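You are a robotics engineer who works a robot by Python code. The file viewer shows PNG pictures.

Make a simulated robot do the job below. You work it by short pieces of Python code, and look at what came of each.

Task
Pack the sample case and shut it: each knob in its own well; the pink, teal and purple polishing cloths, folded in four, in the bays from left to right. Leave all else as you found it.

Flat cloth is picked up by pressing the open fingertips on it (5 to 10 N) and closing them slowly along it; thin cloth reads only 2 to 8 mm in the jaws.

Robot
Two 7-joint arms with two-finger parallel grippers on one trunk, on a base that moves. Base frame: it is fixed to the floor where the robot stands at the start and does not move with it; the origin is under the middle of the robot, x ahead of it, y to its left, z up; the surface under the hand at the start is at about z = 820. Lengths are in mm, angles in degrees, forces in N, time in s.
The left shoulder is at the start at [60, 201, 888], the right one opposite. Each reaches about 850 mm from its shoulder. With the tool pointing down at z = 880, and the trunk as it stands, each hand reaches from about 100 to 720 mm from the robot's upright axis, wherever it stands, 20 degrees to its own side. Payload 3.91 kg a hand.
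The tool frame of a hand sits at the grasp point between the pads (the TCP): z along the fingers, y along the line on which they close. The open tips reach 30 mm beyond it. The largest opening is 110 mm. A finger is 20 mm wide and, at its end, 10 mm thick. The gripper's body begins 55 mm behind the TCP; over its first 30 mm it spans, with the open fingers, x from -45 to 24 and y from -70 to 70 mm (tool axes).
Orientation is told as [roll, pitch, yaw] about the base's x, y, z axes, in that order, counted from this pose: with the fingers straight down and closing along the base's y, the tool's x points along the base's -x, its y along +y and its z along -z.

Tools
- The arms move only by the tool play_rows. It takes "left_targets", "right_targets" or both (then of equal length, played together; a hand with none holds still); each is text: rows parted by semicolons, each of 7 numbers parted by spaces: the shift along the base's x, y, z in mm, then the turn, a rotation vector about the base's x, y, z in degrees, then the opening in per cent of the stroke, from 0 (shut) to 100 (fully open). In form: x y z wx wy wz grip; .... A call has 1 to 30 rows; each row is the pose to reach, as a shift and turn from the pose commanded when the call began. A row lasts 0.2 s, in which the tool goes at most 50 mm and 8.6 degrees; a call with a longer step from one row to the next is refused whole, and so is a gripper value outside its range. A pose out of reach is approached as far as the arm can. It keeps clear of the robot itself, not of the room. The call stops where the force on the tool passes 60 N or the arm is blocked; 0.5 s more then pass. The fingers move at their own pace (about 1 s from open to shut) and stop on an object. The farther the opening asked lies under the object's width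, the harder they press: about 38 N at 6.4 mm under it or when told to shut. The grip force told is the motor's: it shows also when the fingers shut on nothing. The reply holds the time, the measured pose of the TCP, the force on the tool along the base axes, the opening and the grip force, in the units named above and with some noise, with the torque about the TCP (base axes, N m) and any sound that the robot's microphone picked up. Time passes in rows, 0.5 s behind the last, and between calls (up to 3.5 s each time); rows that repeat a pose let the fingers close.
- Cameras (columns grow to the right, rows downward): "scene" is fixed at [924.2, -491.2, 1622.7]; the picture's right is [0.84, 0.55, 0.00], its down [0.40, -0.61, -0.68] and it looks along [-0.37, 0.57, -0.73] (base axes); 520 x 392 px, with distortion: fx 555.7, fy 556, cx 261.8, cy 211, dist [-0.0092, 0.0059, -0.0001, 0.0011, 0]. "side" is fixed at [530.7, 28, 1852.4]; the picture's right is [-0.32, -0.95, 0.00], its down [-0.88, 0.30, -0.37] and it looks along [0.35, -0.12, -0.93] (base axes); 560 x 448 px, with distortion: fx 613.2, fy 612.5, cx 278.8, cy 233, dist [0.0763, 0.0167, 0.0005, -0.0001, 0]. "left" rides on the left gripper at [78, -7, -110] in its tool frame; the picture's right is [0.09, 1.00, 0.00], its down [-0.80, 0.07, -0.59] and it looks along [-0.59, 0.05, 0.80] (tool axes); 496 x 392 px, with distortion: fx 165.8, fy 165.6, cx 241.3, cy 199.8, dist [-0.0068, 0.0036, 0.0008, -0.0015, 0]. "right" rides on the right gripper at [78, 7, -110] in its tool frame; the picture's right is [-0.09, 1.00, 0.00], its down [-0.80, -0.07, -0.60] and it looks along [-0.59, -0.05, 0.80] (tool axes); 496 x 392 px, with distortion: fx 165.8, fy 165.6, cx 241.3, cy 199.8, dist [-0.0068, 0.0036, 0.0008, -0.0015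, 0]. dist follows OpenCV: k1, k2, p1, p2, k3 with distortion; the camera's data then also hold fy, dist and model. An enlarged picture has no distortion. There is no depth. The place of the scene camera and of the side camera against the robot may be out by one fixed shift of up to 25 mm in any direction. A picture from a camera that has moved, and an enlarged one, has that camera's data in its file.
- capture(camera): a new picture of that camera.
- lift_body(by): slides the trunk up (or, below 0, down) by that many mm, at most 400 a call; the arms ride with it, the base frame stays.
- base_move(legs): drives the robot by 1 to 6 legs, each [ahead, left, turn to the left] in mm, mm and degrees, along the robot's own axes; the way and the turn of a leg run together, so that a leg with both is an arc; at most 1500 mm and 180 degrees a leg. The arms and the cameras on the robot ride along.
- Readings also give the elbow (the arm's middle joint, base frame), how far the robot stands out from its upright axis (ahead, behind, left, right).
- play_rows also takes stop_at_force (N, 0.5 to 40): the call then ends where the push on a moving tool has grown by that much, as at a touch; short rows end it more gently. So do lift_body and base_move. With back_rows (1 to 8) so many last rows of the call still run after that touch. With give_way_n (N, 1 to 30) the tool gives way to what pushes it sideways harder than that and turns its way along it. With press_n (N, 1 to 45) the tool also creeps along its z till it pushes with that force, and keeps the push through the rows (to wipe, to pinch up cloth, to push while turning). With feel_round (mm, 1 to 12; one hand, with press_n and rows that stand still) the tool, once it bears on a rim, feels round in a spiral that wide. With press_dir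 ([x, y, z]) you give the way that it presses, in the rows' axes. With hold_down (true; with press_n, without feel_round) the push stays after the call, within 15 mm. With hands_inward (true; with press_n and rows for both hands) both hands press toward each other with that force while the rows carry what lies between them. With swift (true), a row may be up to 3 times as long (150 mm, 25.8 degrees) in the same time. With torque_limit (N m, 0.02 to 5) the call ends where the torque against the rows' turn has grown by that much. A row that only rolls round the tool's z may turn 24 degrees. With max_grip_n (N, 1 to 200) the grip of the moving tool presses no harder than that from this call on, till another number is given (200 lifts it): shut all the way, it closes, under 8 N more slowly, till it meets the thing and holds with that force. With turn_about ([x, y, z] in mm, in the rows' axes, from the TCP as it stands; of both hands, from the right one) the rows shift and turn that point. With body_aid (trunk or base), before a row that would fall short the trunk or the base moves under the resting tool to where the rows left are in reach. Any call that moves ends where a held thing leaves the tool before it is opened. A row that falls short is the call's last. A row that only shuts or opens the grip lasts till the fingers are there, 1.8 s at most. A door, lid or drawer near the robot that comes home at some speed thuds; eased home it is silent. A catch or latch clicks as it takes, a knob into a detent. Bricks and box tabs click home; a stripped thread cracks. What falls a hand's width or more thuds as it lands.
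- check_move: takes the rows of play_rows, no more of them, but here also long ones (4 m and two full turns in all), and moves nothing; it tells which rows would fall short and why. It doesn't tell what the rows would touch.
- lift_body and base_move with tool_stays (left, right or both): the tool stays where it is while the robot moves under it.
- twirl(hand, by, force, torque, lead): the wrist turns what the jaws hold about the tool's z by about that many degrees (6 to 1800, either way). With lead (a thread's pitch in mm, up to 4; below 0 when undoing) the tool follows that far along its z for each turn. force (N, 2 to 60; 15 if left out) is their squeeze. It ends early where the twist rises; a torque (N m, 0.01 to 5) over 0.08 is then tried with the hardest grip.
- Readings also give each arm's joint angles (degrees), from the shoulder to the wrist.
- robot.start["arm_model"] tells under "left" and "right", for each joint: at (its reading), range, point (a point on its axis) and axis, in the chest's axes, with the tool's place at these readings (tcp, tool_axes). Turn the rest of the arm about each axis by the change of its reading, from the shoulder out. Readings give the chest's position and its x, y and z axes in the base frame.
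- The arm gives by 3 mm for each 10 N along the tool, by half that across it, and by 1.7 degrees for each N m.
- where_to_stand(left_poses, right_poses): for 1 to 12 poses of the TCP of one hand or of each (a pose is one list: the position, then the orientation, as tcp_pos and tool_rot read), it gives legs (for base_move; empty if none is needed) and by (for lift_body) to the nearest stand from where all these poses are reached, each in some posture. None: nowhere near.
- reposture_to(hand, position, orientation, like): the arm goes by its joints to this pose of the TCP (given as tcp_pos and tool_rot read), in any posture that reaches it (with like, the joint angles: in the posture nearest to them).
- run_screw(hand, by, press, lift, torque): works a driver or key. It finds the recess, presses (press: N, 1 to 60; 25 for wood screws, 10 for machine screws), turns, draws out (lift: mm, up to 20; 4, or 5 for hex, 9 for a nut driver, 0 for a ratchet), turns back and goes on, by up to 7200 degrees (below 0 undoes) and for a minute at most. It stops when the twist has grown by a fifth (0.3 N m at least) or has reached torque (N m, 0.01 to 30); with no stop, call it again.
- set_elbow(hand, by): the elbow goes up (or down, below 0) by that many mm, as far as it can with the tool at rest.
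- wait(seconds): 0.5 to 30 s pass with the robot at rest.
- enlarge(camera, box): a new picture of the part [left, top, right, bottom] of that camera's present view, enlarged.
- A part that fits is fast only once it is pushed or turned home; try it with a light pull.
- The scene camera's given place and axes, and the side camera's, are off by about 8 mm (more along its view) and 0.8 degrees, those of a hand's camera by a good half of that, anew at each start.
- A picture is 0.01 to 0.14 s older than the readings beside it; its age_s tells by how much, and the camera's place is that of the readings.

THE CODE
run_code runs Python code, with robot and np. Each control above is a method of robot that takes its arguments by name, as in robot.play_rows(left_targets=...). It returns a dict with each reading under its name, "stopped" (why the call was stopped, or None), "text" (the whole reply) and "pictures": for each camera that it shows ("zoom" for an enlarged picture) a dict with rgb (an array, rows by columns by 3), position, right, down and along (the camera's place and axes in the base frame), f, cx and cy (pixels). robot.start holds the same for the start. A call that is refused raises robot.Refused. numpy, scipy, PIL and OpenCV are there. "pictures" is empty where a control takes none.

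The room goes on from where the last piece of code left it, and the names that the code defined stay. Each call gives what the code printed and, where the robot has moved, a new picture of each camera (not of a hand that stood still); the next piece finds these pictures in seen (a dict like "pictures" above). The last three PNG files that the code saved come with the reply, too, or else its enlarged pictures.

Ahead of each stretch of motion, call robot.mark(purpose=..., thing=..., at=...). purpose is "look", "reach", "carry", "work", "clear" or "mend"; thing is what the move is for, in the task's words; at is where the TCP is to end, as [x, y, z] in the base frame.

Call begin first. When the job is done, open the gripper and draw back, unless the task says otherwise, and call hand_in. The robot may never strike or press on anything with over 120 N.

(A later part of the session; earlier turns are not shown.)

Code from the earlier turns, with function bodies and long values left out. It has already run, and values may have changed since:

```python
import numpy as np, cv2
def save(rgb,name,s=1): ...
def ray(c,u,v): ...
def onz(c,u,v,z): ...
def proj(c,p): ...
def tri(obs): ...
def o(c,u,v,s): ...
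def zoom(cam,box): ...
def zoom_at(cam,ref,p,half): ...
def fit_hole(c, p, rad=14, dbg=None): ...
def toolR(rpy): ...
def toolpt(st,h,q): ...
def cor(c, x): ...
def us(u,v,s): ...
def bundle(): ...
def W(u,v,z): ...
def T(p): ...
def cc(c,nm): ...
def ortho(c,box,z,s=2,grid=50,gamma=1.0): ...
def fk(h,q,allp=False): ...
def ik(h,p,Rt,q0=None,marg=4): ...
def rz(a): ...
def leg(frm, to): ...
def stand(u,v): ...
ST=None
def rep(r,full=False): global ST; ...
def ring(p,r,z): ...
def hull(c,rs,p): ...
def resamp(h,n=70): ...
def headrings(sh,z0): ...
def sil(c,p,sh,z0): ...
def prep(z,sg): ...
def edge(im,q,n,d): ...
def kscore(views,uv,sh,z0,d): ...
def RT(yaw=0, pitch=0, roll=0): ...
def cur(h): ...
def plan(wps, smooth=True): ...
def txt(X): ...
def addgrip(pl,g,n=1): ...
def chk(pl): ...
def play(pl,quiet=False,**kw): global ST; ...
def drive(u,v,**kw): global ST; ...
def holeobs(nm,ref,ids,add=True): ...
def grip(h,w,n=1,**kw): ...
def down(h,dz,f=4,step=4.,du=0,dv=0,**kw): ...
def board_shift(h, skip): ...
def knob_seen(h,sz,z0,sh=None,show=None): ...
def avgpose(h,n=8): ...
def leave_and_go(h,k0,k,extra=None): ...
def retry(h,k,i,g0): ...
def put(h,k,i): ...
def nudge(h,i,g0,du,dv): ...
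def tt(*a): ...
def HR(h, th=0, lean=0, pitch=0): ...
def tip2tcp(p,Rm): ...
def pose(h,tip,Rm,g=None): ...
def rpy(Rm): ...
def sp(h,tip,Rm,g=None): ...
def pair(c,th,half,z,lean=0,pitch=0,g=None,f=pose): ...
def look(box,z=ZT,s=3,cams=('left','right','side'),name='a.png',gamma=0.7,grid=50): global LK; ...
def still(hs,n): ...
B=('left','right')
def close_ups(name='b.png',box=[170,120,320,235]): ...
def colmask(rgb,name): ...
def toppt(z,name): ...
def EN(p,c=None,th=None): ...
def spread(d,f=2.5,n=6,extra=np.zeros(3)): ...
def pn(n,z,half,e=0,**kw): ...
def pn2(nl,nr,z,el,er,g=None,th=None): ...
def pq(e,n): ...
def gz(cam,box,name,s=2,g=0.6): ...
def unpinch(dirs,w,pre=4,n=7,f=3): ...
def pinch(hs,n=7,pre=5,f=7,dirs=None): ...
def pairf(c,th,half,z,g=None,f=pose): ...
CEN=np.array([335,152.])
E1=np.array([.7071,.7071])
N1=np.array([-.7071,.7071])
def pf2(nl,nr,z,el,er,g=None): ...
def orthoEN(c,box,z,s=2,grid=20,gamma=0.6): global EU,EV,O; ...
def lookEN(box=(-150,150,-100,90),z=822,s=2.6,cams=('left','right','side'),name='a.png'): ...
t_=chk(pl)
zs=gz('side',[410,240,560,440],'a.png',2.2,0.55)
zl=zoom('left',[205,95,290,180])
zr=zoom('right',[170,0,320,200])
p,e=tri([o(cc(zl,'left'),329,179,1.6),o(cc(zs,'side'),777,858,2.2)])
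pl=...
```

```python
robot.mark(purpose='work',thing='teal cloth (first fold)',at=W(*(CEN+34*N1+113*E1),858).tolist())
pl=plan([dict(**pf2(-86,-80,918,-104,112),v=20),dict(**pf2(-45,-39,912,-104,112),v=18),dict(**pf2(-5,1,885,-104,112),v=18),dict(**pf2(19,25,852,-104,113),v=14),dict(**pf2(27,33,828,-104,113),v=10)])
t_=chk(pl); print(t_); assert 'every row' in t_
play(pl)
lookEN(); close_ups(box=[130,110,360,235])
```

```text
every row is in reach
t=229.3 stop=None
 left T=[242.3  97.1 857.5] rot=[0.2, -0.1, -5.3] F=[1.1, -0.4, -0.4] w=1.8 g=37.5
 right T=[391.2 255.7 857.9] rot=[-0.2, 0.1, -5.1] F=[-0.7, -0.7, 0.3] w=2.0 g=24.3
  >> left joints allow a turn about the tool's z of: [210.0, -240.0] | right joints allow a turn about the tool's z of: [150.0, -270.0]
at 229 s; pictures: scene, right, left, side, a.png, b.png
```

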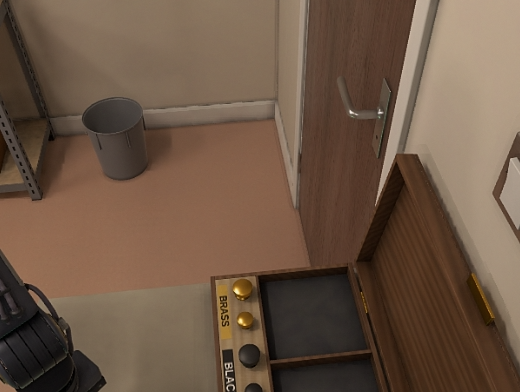

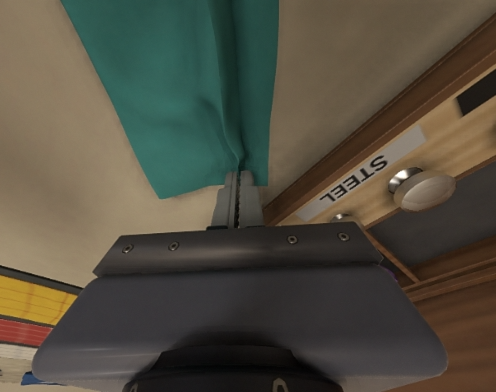

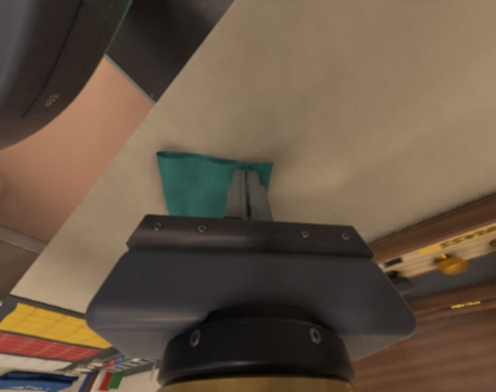

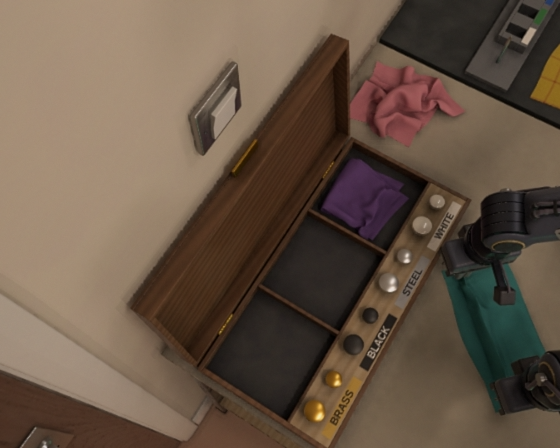

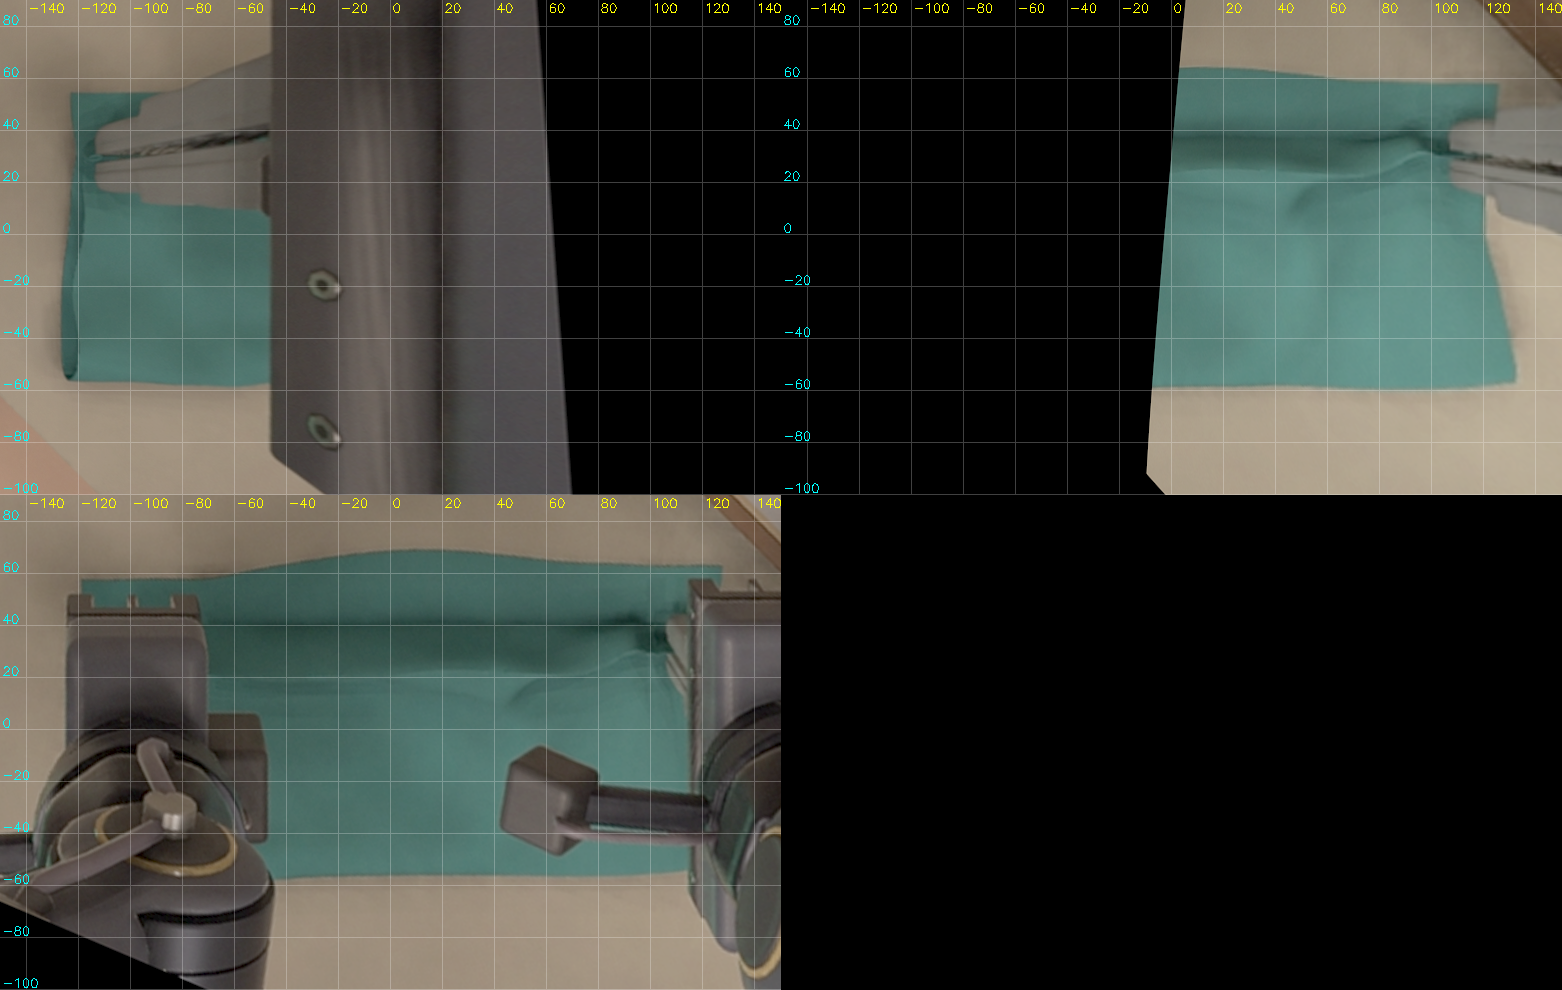

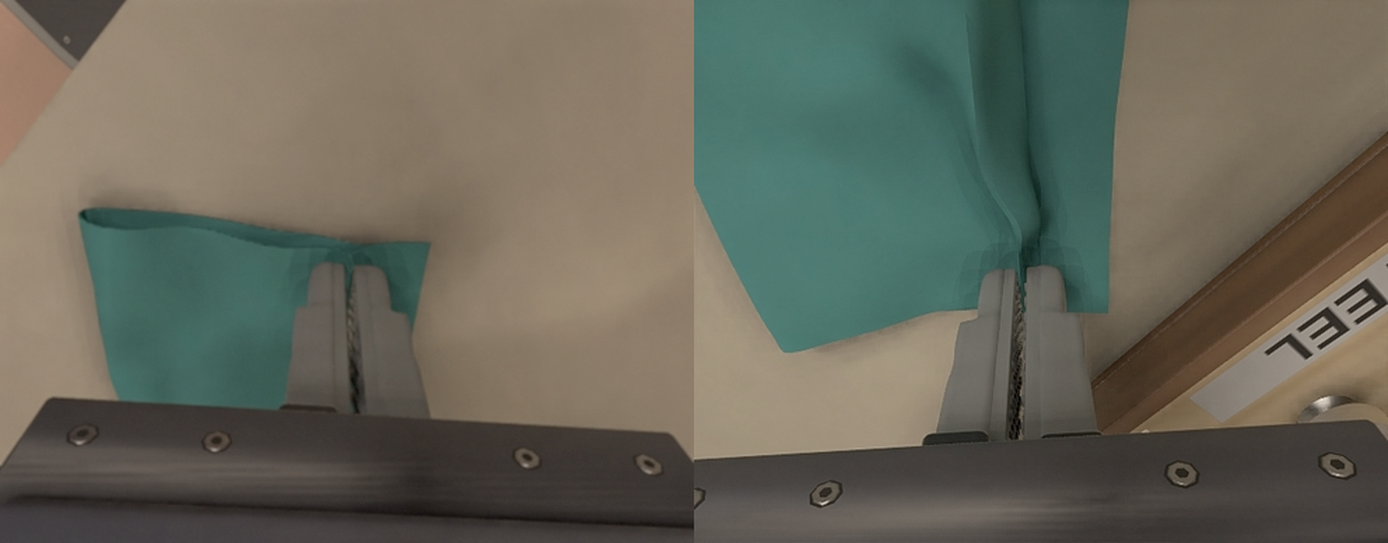

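```python
unpinch({'left':N1,'right':N1},{'left':27,'right':27},pre=5,f=4)
close_ups('c.png',box=[130,110,360,235])
tl,tr=T(ST['left_tcp_pos']),T(ST['right_tcp_pos']); LEAN=11
robot.mark(purpose='reach',thing='teal cloth (near end of the strip)',at=W(*pq(-98,-42),852).tolist())
pl=plan([dict(left=((tl[0],tl[1],885),None,None),right=((tr[0],tr[1],885),None,None),v=16),
  dict(left=pose('left',(*pq(-115,50),915),HR('left',0,6),32),right=pose('right',(*pq(0,-45),925),HR('right',-90,6),32)),
  dict(left=pose('left',(*pq(-98,42),905),HR('left',-45,LEAN),32),right=pose('right',(*pq(-98,-48),905),HR('right',-45,LEAN),32))])
t_=chk(pl); print(t_); assert 'every row' in t_
play(pl)
lookEN(); gz('side',[425,245,560,430],'b.png',2.2,0.5);
```

```text
t=232.2 stop=None
 left T=[232.1 107.6 852.2] rot=[-0.2, -0.1, -5.0] F=[-0.6, -2.0, 3.7] w=26.5 g=0.1
 right T=[382.4 264.8 852. ] rot=[-0.4, 0.0, -5.2] F=[0.1, -0.6, 6.0] w=27.5 g=0.1
  >> left joints allow a turn about the tool's z of: [210.0, -240.0] | right joints allow a turn about the tool's z of: [150.0, -270.0]
every row is in reach
t=236.1 stop=None
 left T=[231.9 115.8 933. ] rot=[0.3, -11.0, -95.0] F=[0.3, -0.3, 0.0] w=32.7 g=0.1
 right T=[304.3  45.5 933. ] rot=[0.1, -11.2, 85.3] F=[0.1, 0.4, 0.4] w=31.4 g=0.0
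  >> left joints allow a turn about the tool's z of: [120.0, -330.0] | right joints allow a turn about the tool's z of: [170.0, -230.0]
at 236 s; pictures: scene, right, left, side, c.png, a.png, b.png
```

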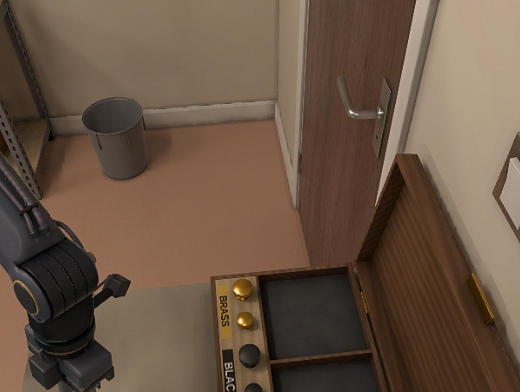

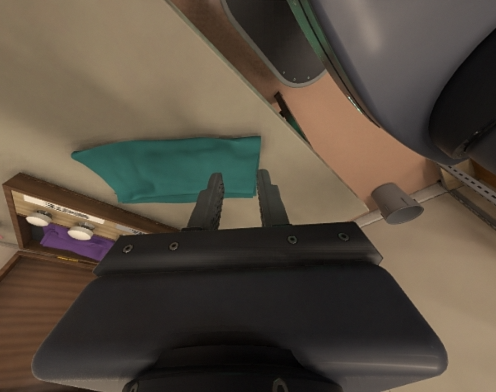

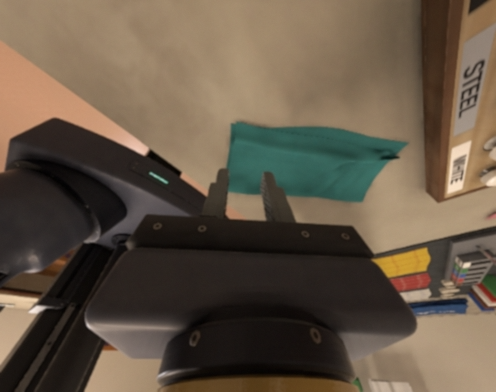

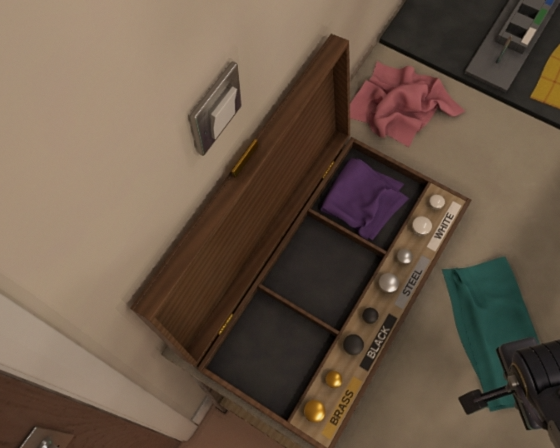

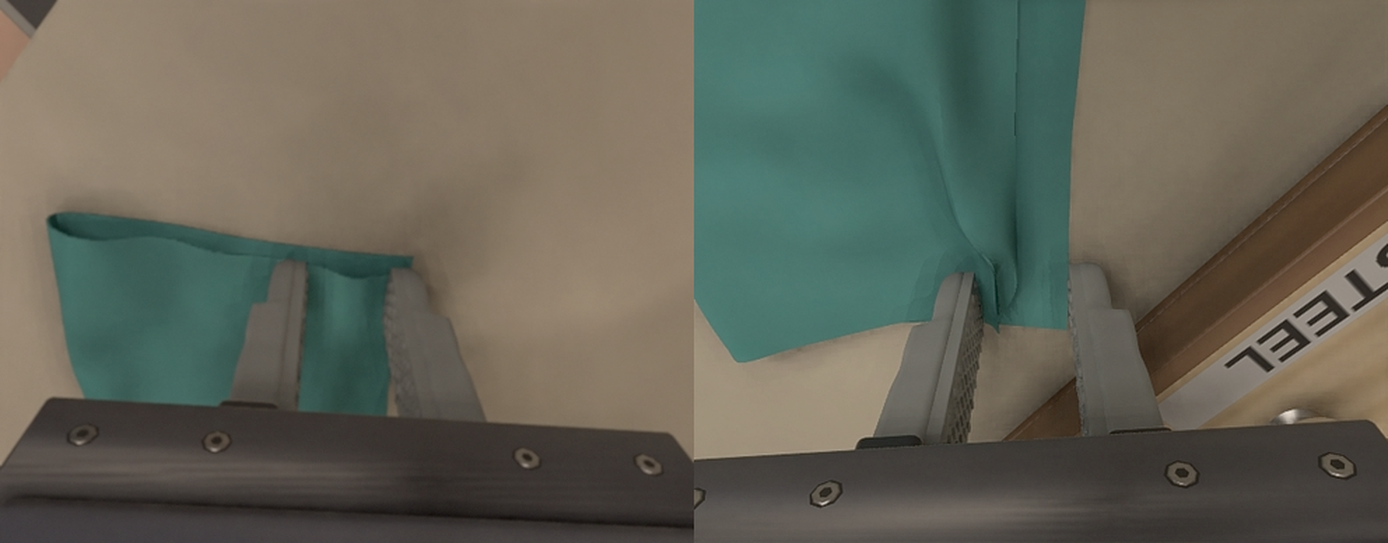

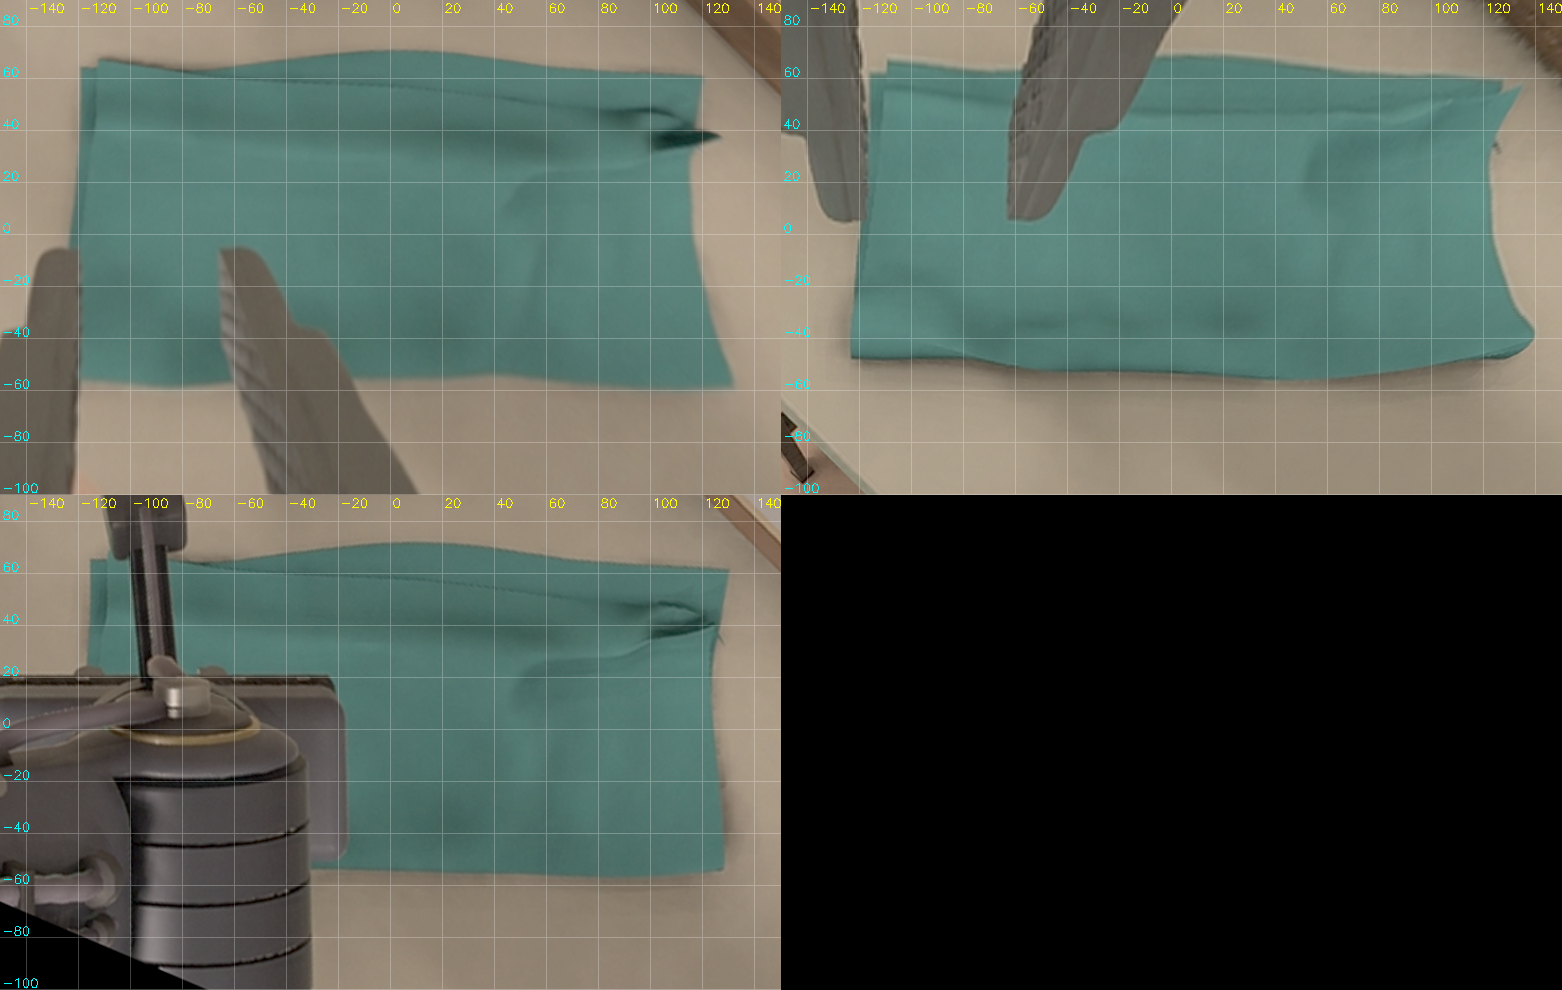

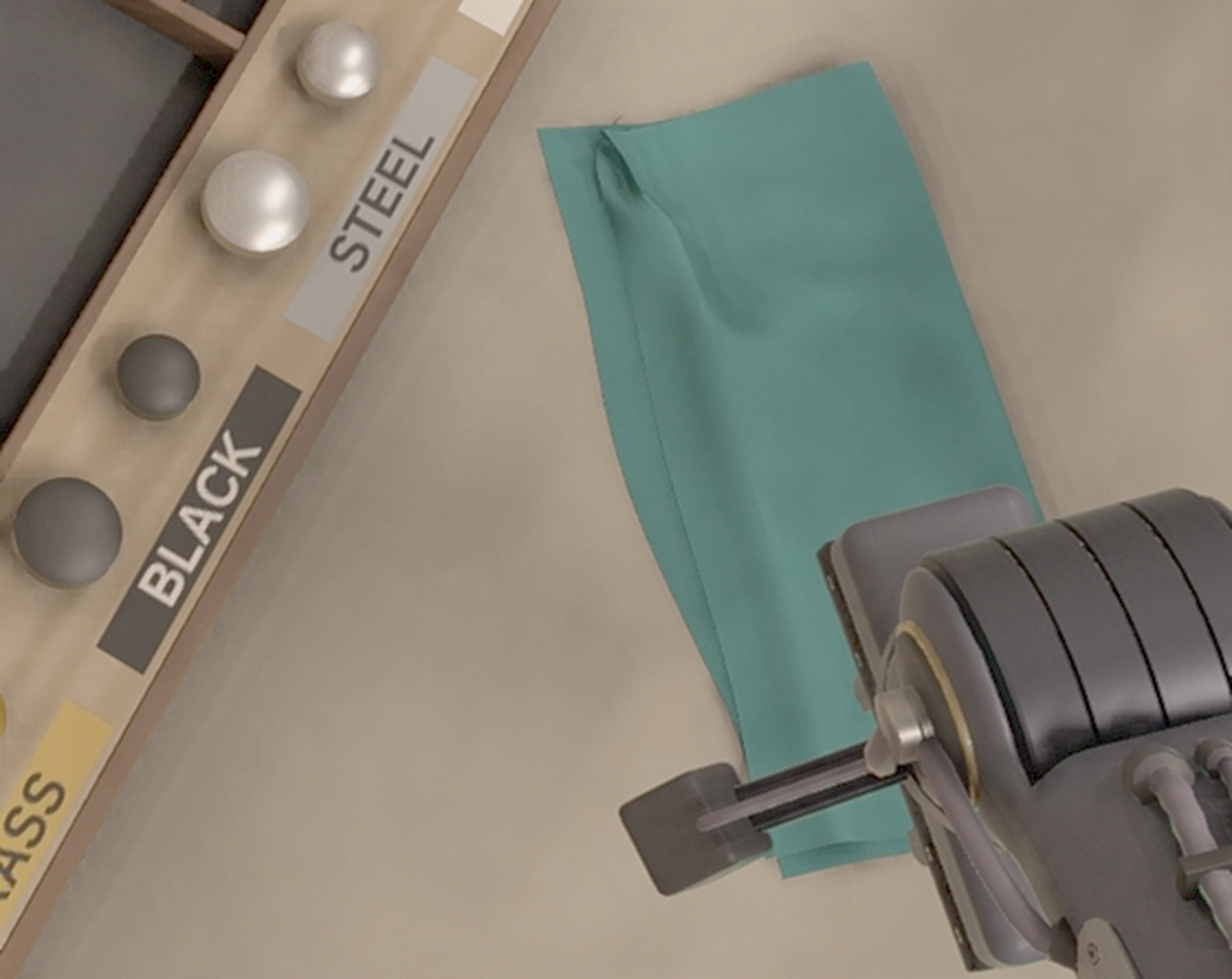

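```python
gz('side',[435,250,495,300],'a.png',1.5,0.45); gz('left',[355,125,420,175],'b.png',1.5,0.45); gz('right',[90,165,155,215],'c.png',1.5,0.45);
```

```text
at 236 s; pictures: a.png, b.png, c.png
```

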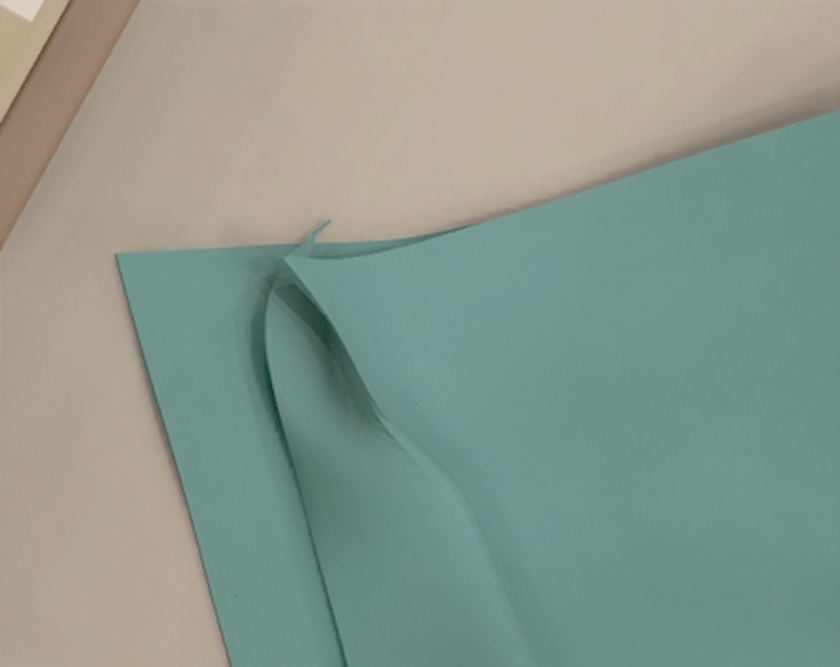

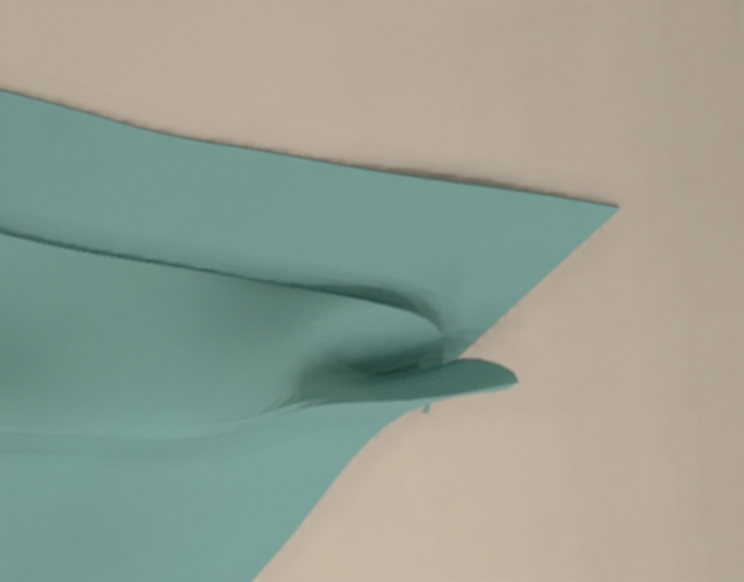

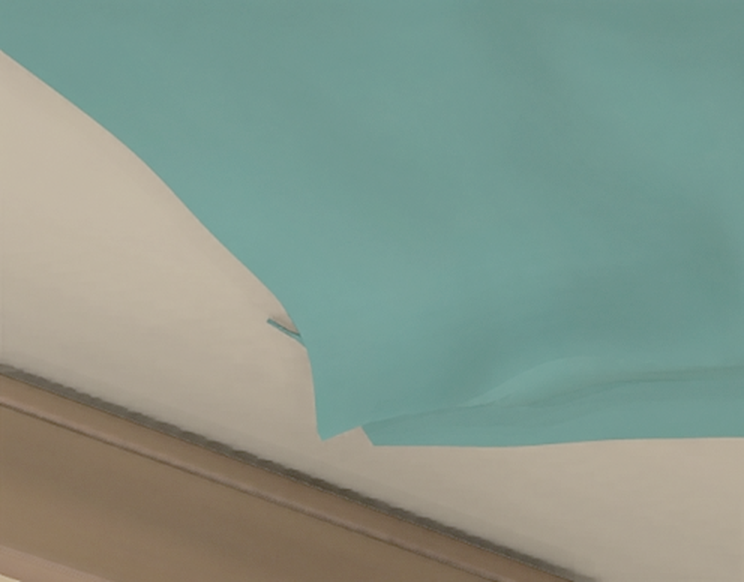

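```python
LEAN=9
QL,QR=pq(-87,49),pq(-88,-38)
pl=plan([dict(left=pose('left',(*QL,830),HR('left',-45,LEAN),30),right=pose('right',(*QR,830),HR('right',-45,LEAN),30),v=20)])
t_=chk(pl); print(t_); assert 'every row' in t_
play(pl,quiet=True)
close_ups('a.png')
pinch(B,n=8,pre=6,f=8,dirs={'left':E1,'right':E1})
close_ups('b.png'); print(EN(ST['left_tcp_pos']),EN(ST['right_tcp_pos']))
```

```text
every row is in reach
  >> left joints allow a turn about the tool's z of: [120.0, -330.0] | right joints allow a turn about the tool's z of: [240.0, -220.0]
  >> left joints allow a turn about the tool's z of: [110.0, -330.0] | right joints allow a turn about the tool's z of: [250.0, -220.0]
t=242.0 stop=None
 left T=[244.9 138.9 851.4] rot=[0.1, -8.9, -95.3] F=[-2.3, -1.4, 7.8] w=1.7 g=38.1
 right T=[312.7  70.2 853.6] rot=[0.2, -9.1, 84.8] F=[-1.7, 0.1, 10.5] w=3.1 g=25.0
[-73.   54.5 851.4] [-73.7 -42.  853.6]
at 242 s; pictures: scene, right, left, side, a.png, b.png
```

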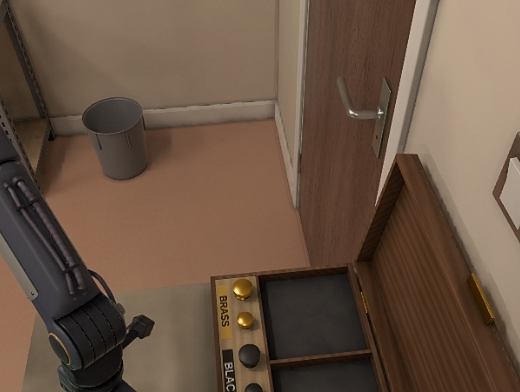

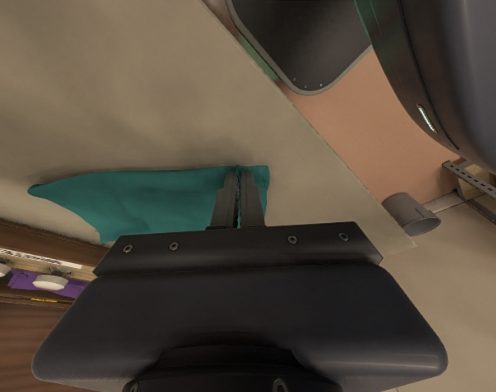

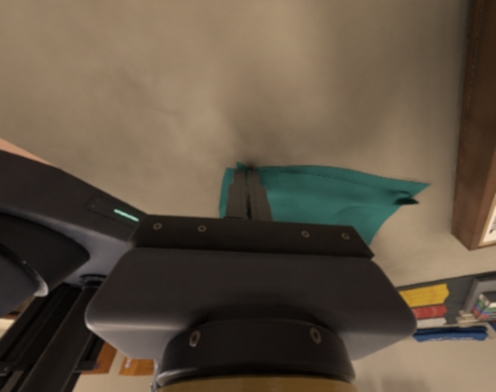

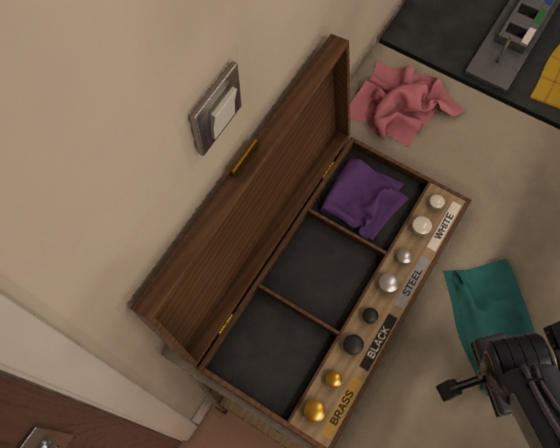

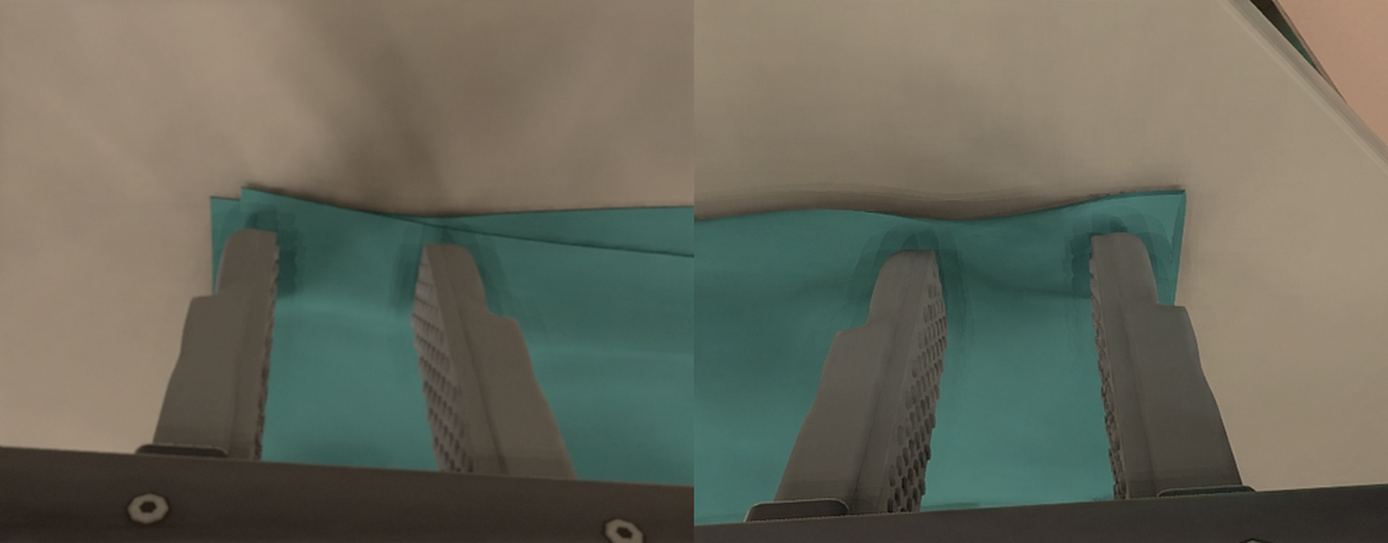

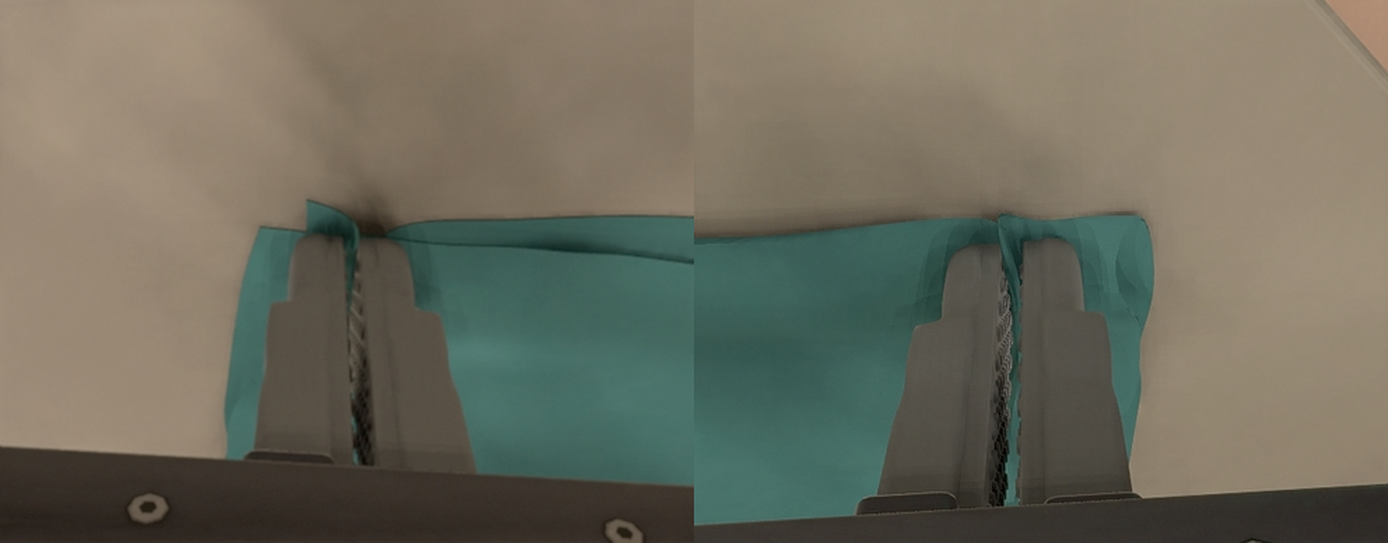

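```python
mid=pq(-73,6); HF=43
robot.mark(purpose='carry',thing='teal cloth',at=W(300,400,1130).tolist())
play(plan([dict(**pair(mid+12*E1,-45,HF,858,LEAN),v=12)]))
close_ups('b.png',[150,100,340,235]); gz('side',[450,340,560,430],'a.png',1.5,0.5);
```

```text
t=243.6 stop=None
 left T=[253.8 146.  887.7] rot=[0.1, -9.0, -94.8] F=[-1.4, -0.6, 0.0] w=1.7 g=37.7
 right T=[321.3  79.1 884.1] rot=[0.1, -8.7, 84.6] F=[0.0, 0.2, 0.1] w=1.5 g=37.8
  >> left joints allow a turn about the tool's z of: [110.0, -320.0] | right joints allow a turn about the tool's z of: [250.0, -220.0]
at 244 s; pictures: scene, right, left, side, b.png, a.png
```

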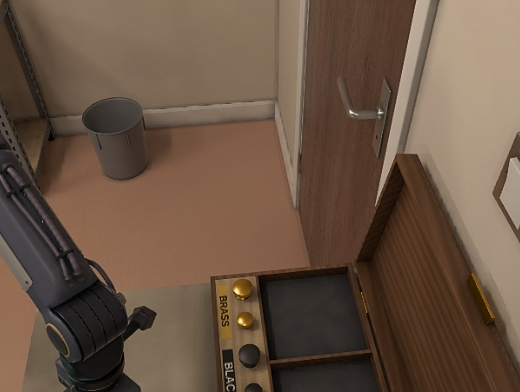

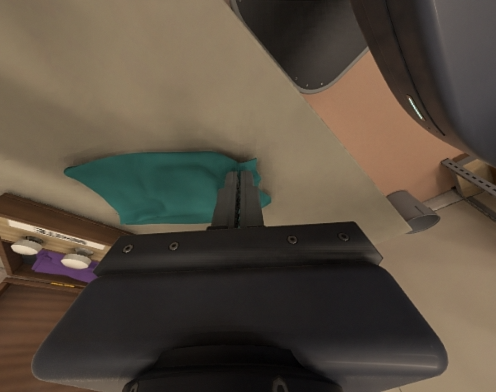

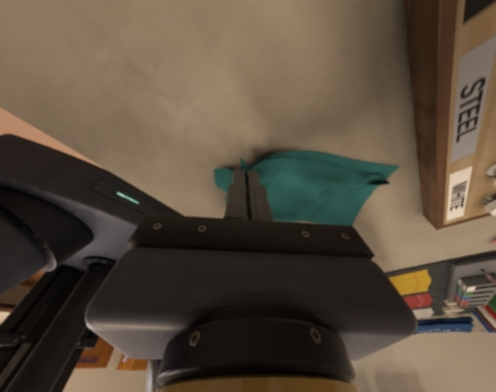

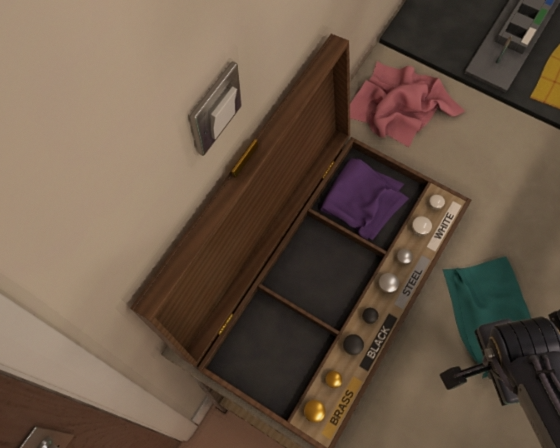

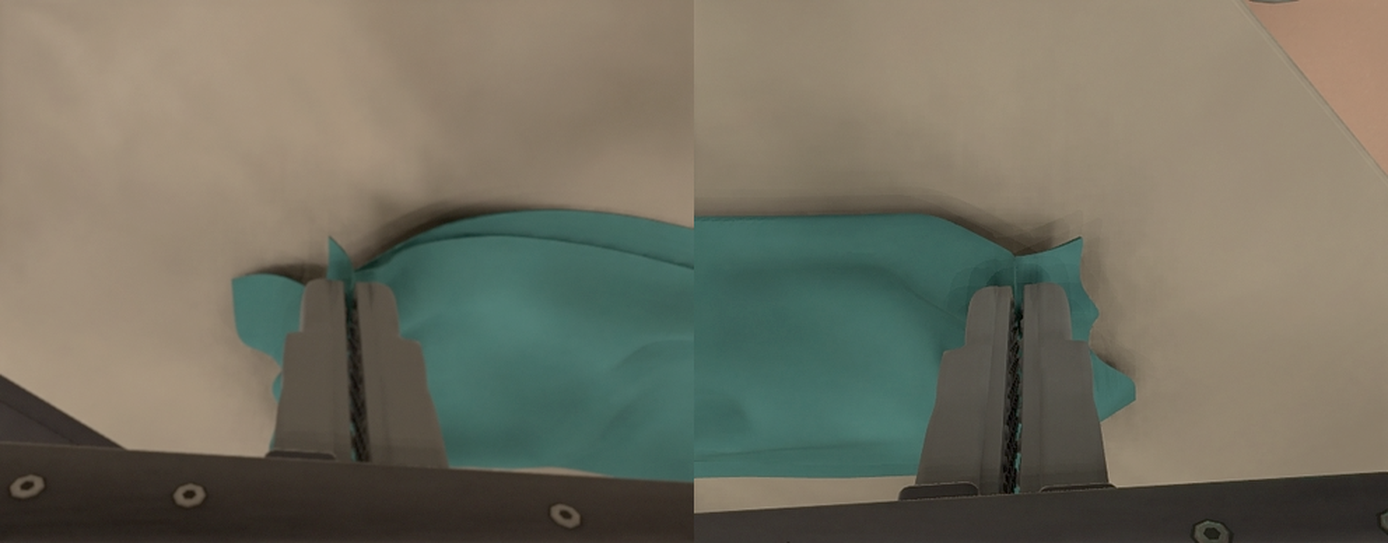

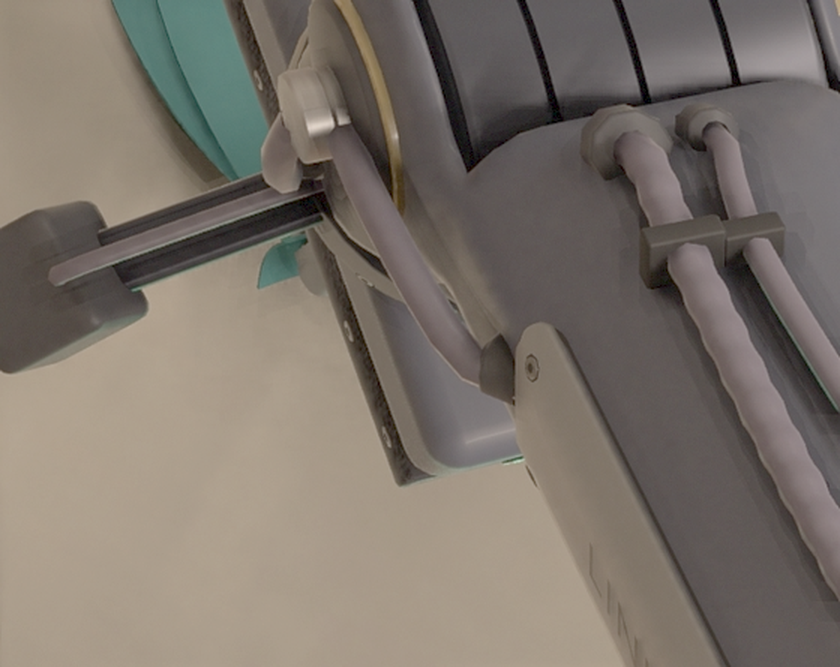

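```python
pl=plan([dict(**pair(mid+150*E1,-45,HF,1020,LEAN),v=26),dict(**pair((352,232),-30,HF,1090,LEAN,3),v=24)])
t_=chk(pl); print(t_); assert 'every row' in t_
play(pl)
close_ups('b.png',[150,70,340,235]); gz('side',[430,190,560,330],'a.png',1.8,0.5);
```

```text
every row is in reach
t=246.8 stop=None
 left T=[ 309.9  253.9 1117.8] rot=[2.7, -8.9, -80.9] F=[0.3, 0.8, 0.2] w=1.7 g=38.4
 right T=[ 393.8  206.7 1118.4] rot=[-3.0, -9.1, 100.5] F=[0.0, 0.1, 0.0] w=1.5 g=37.8
  >> left joints allow a turn about the tool's z of: [100.0, -270.0] | right joints allow a turn about the tool's z of: [210.0, -150.0]
at 248 s; pictures: scene, right, left, side, b.png, a.png
```

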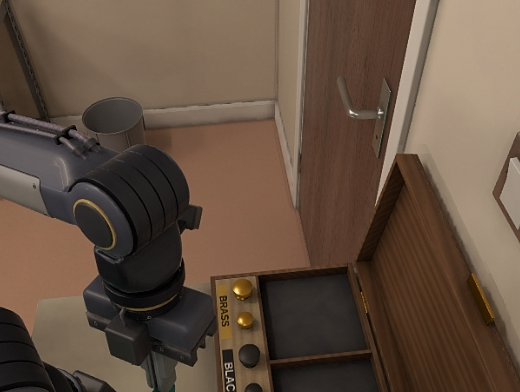

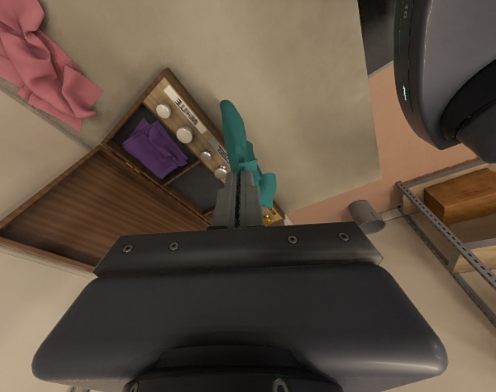

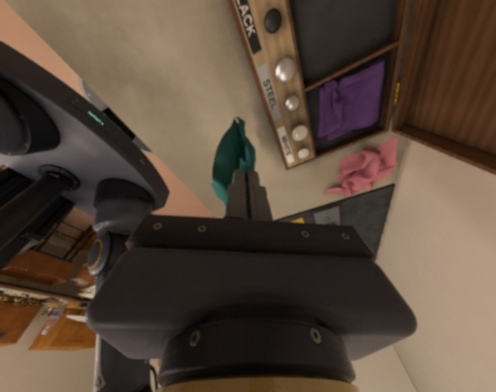

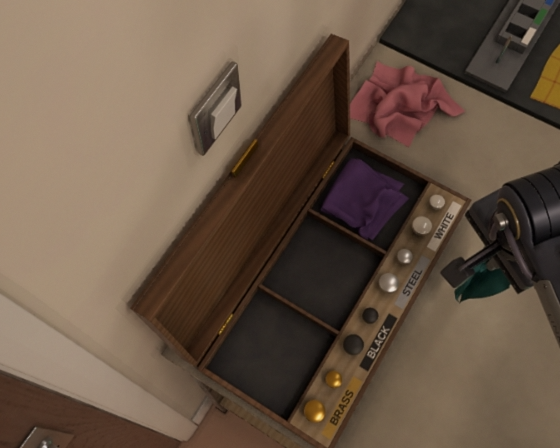

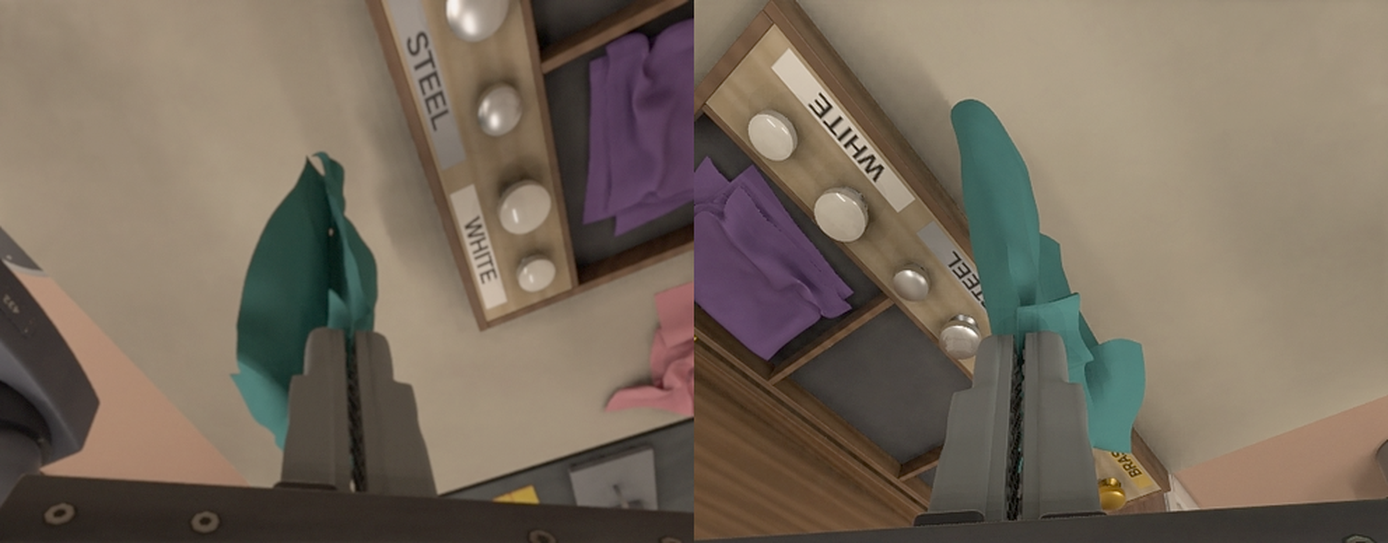

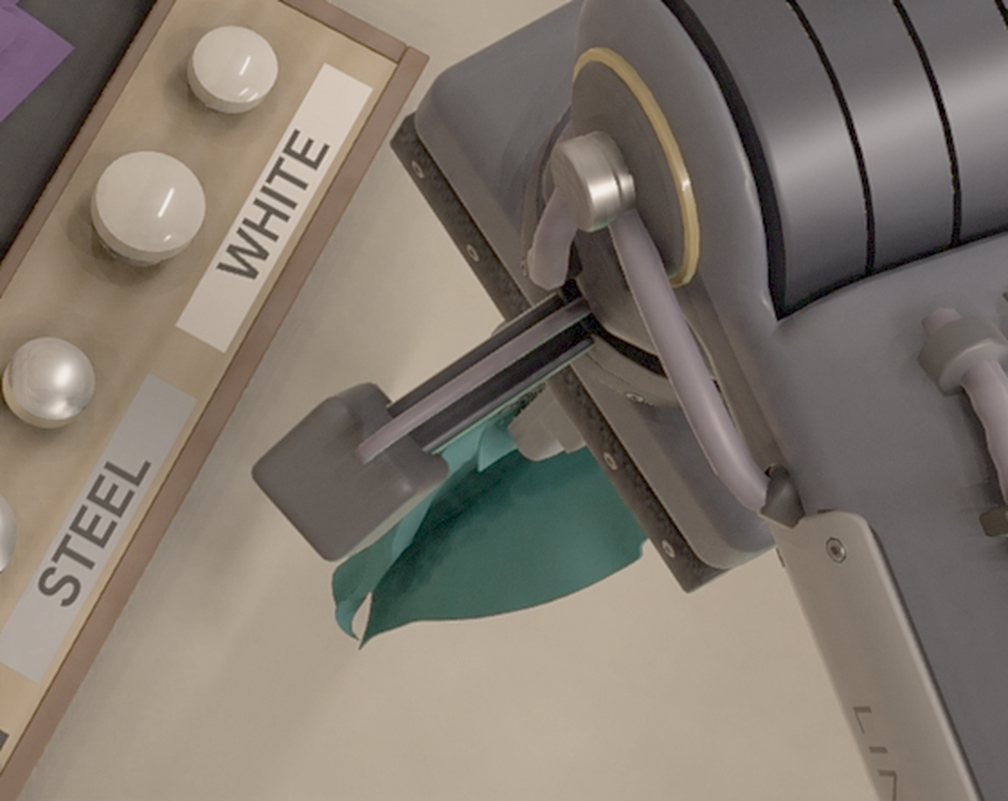

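```python
robot.mark(purpose='mend',thing='teal cloth (lower layer not held)',at=W(*pq(-84,49),858).tolist())
pl=plan([dict(**pair(pq(135,4),-45,HF,1040,LEAN),v=16),dict(**pair(pq(120,4),-45,HF,1020,LEAN),v=16),dict(**pair(pq(65,4),-45,HF,992,LEAN),v=28),dict(**pair(pq(-45,4),-45,HF,885,LEAN),v=24),dict(**pair(pq(-84,4),-45,HF,834,LEAN),v=14)])
t_=chk(pl); print(t_); assert 'every row' in t_
play(pl)
lookEN((-160,150,-90,90)); close_ups('b.png',[150,100,340,235])
```

```text
every row is in reach
t=253.1 stop=None
 left T=[239.7 129.6 865.1] rot=[0.2, -9.1, -94.9] F=[-0.2, 0.1, 0.0] w=1.7 g=37.8
 right T=[306.4  61.2 864. ] rot=[-0.3, -8.9, 84.9] F=[-1.4, 0.1, 0.6] w=1.5 g=37.7
  >> left joints allow a turn about the tool's z of: [120.0, -330.0] | right joints allow a turn about the tool's z of: [240.0, -220.0]
at 253 s; pictures: scene, right, left, side, a.png, b.png
```

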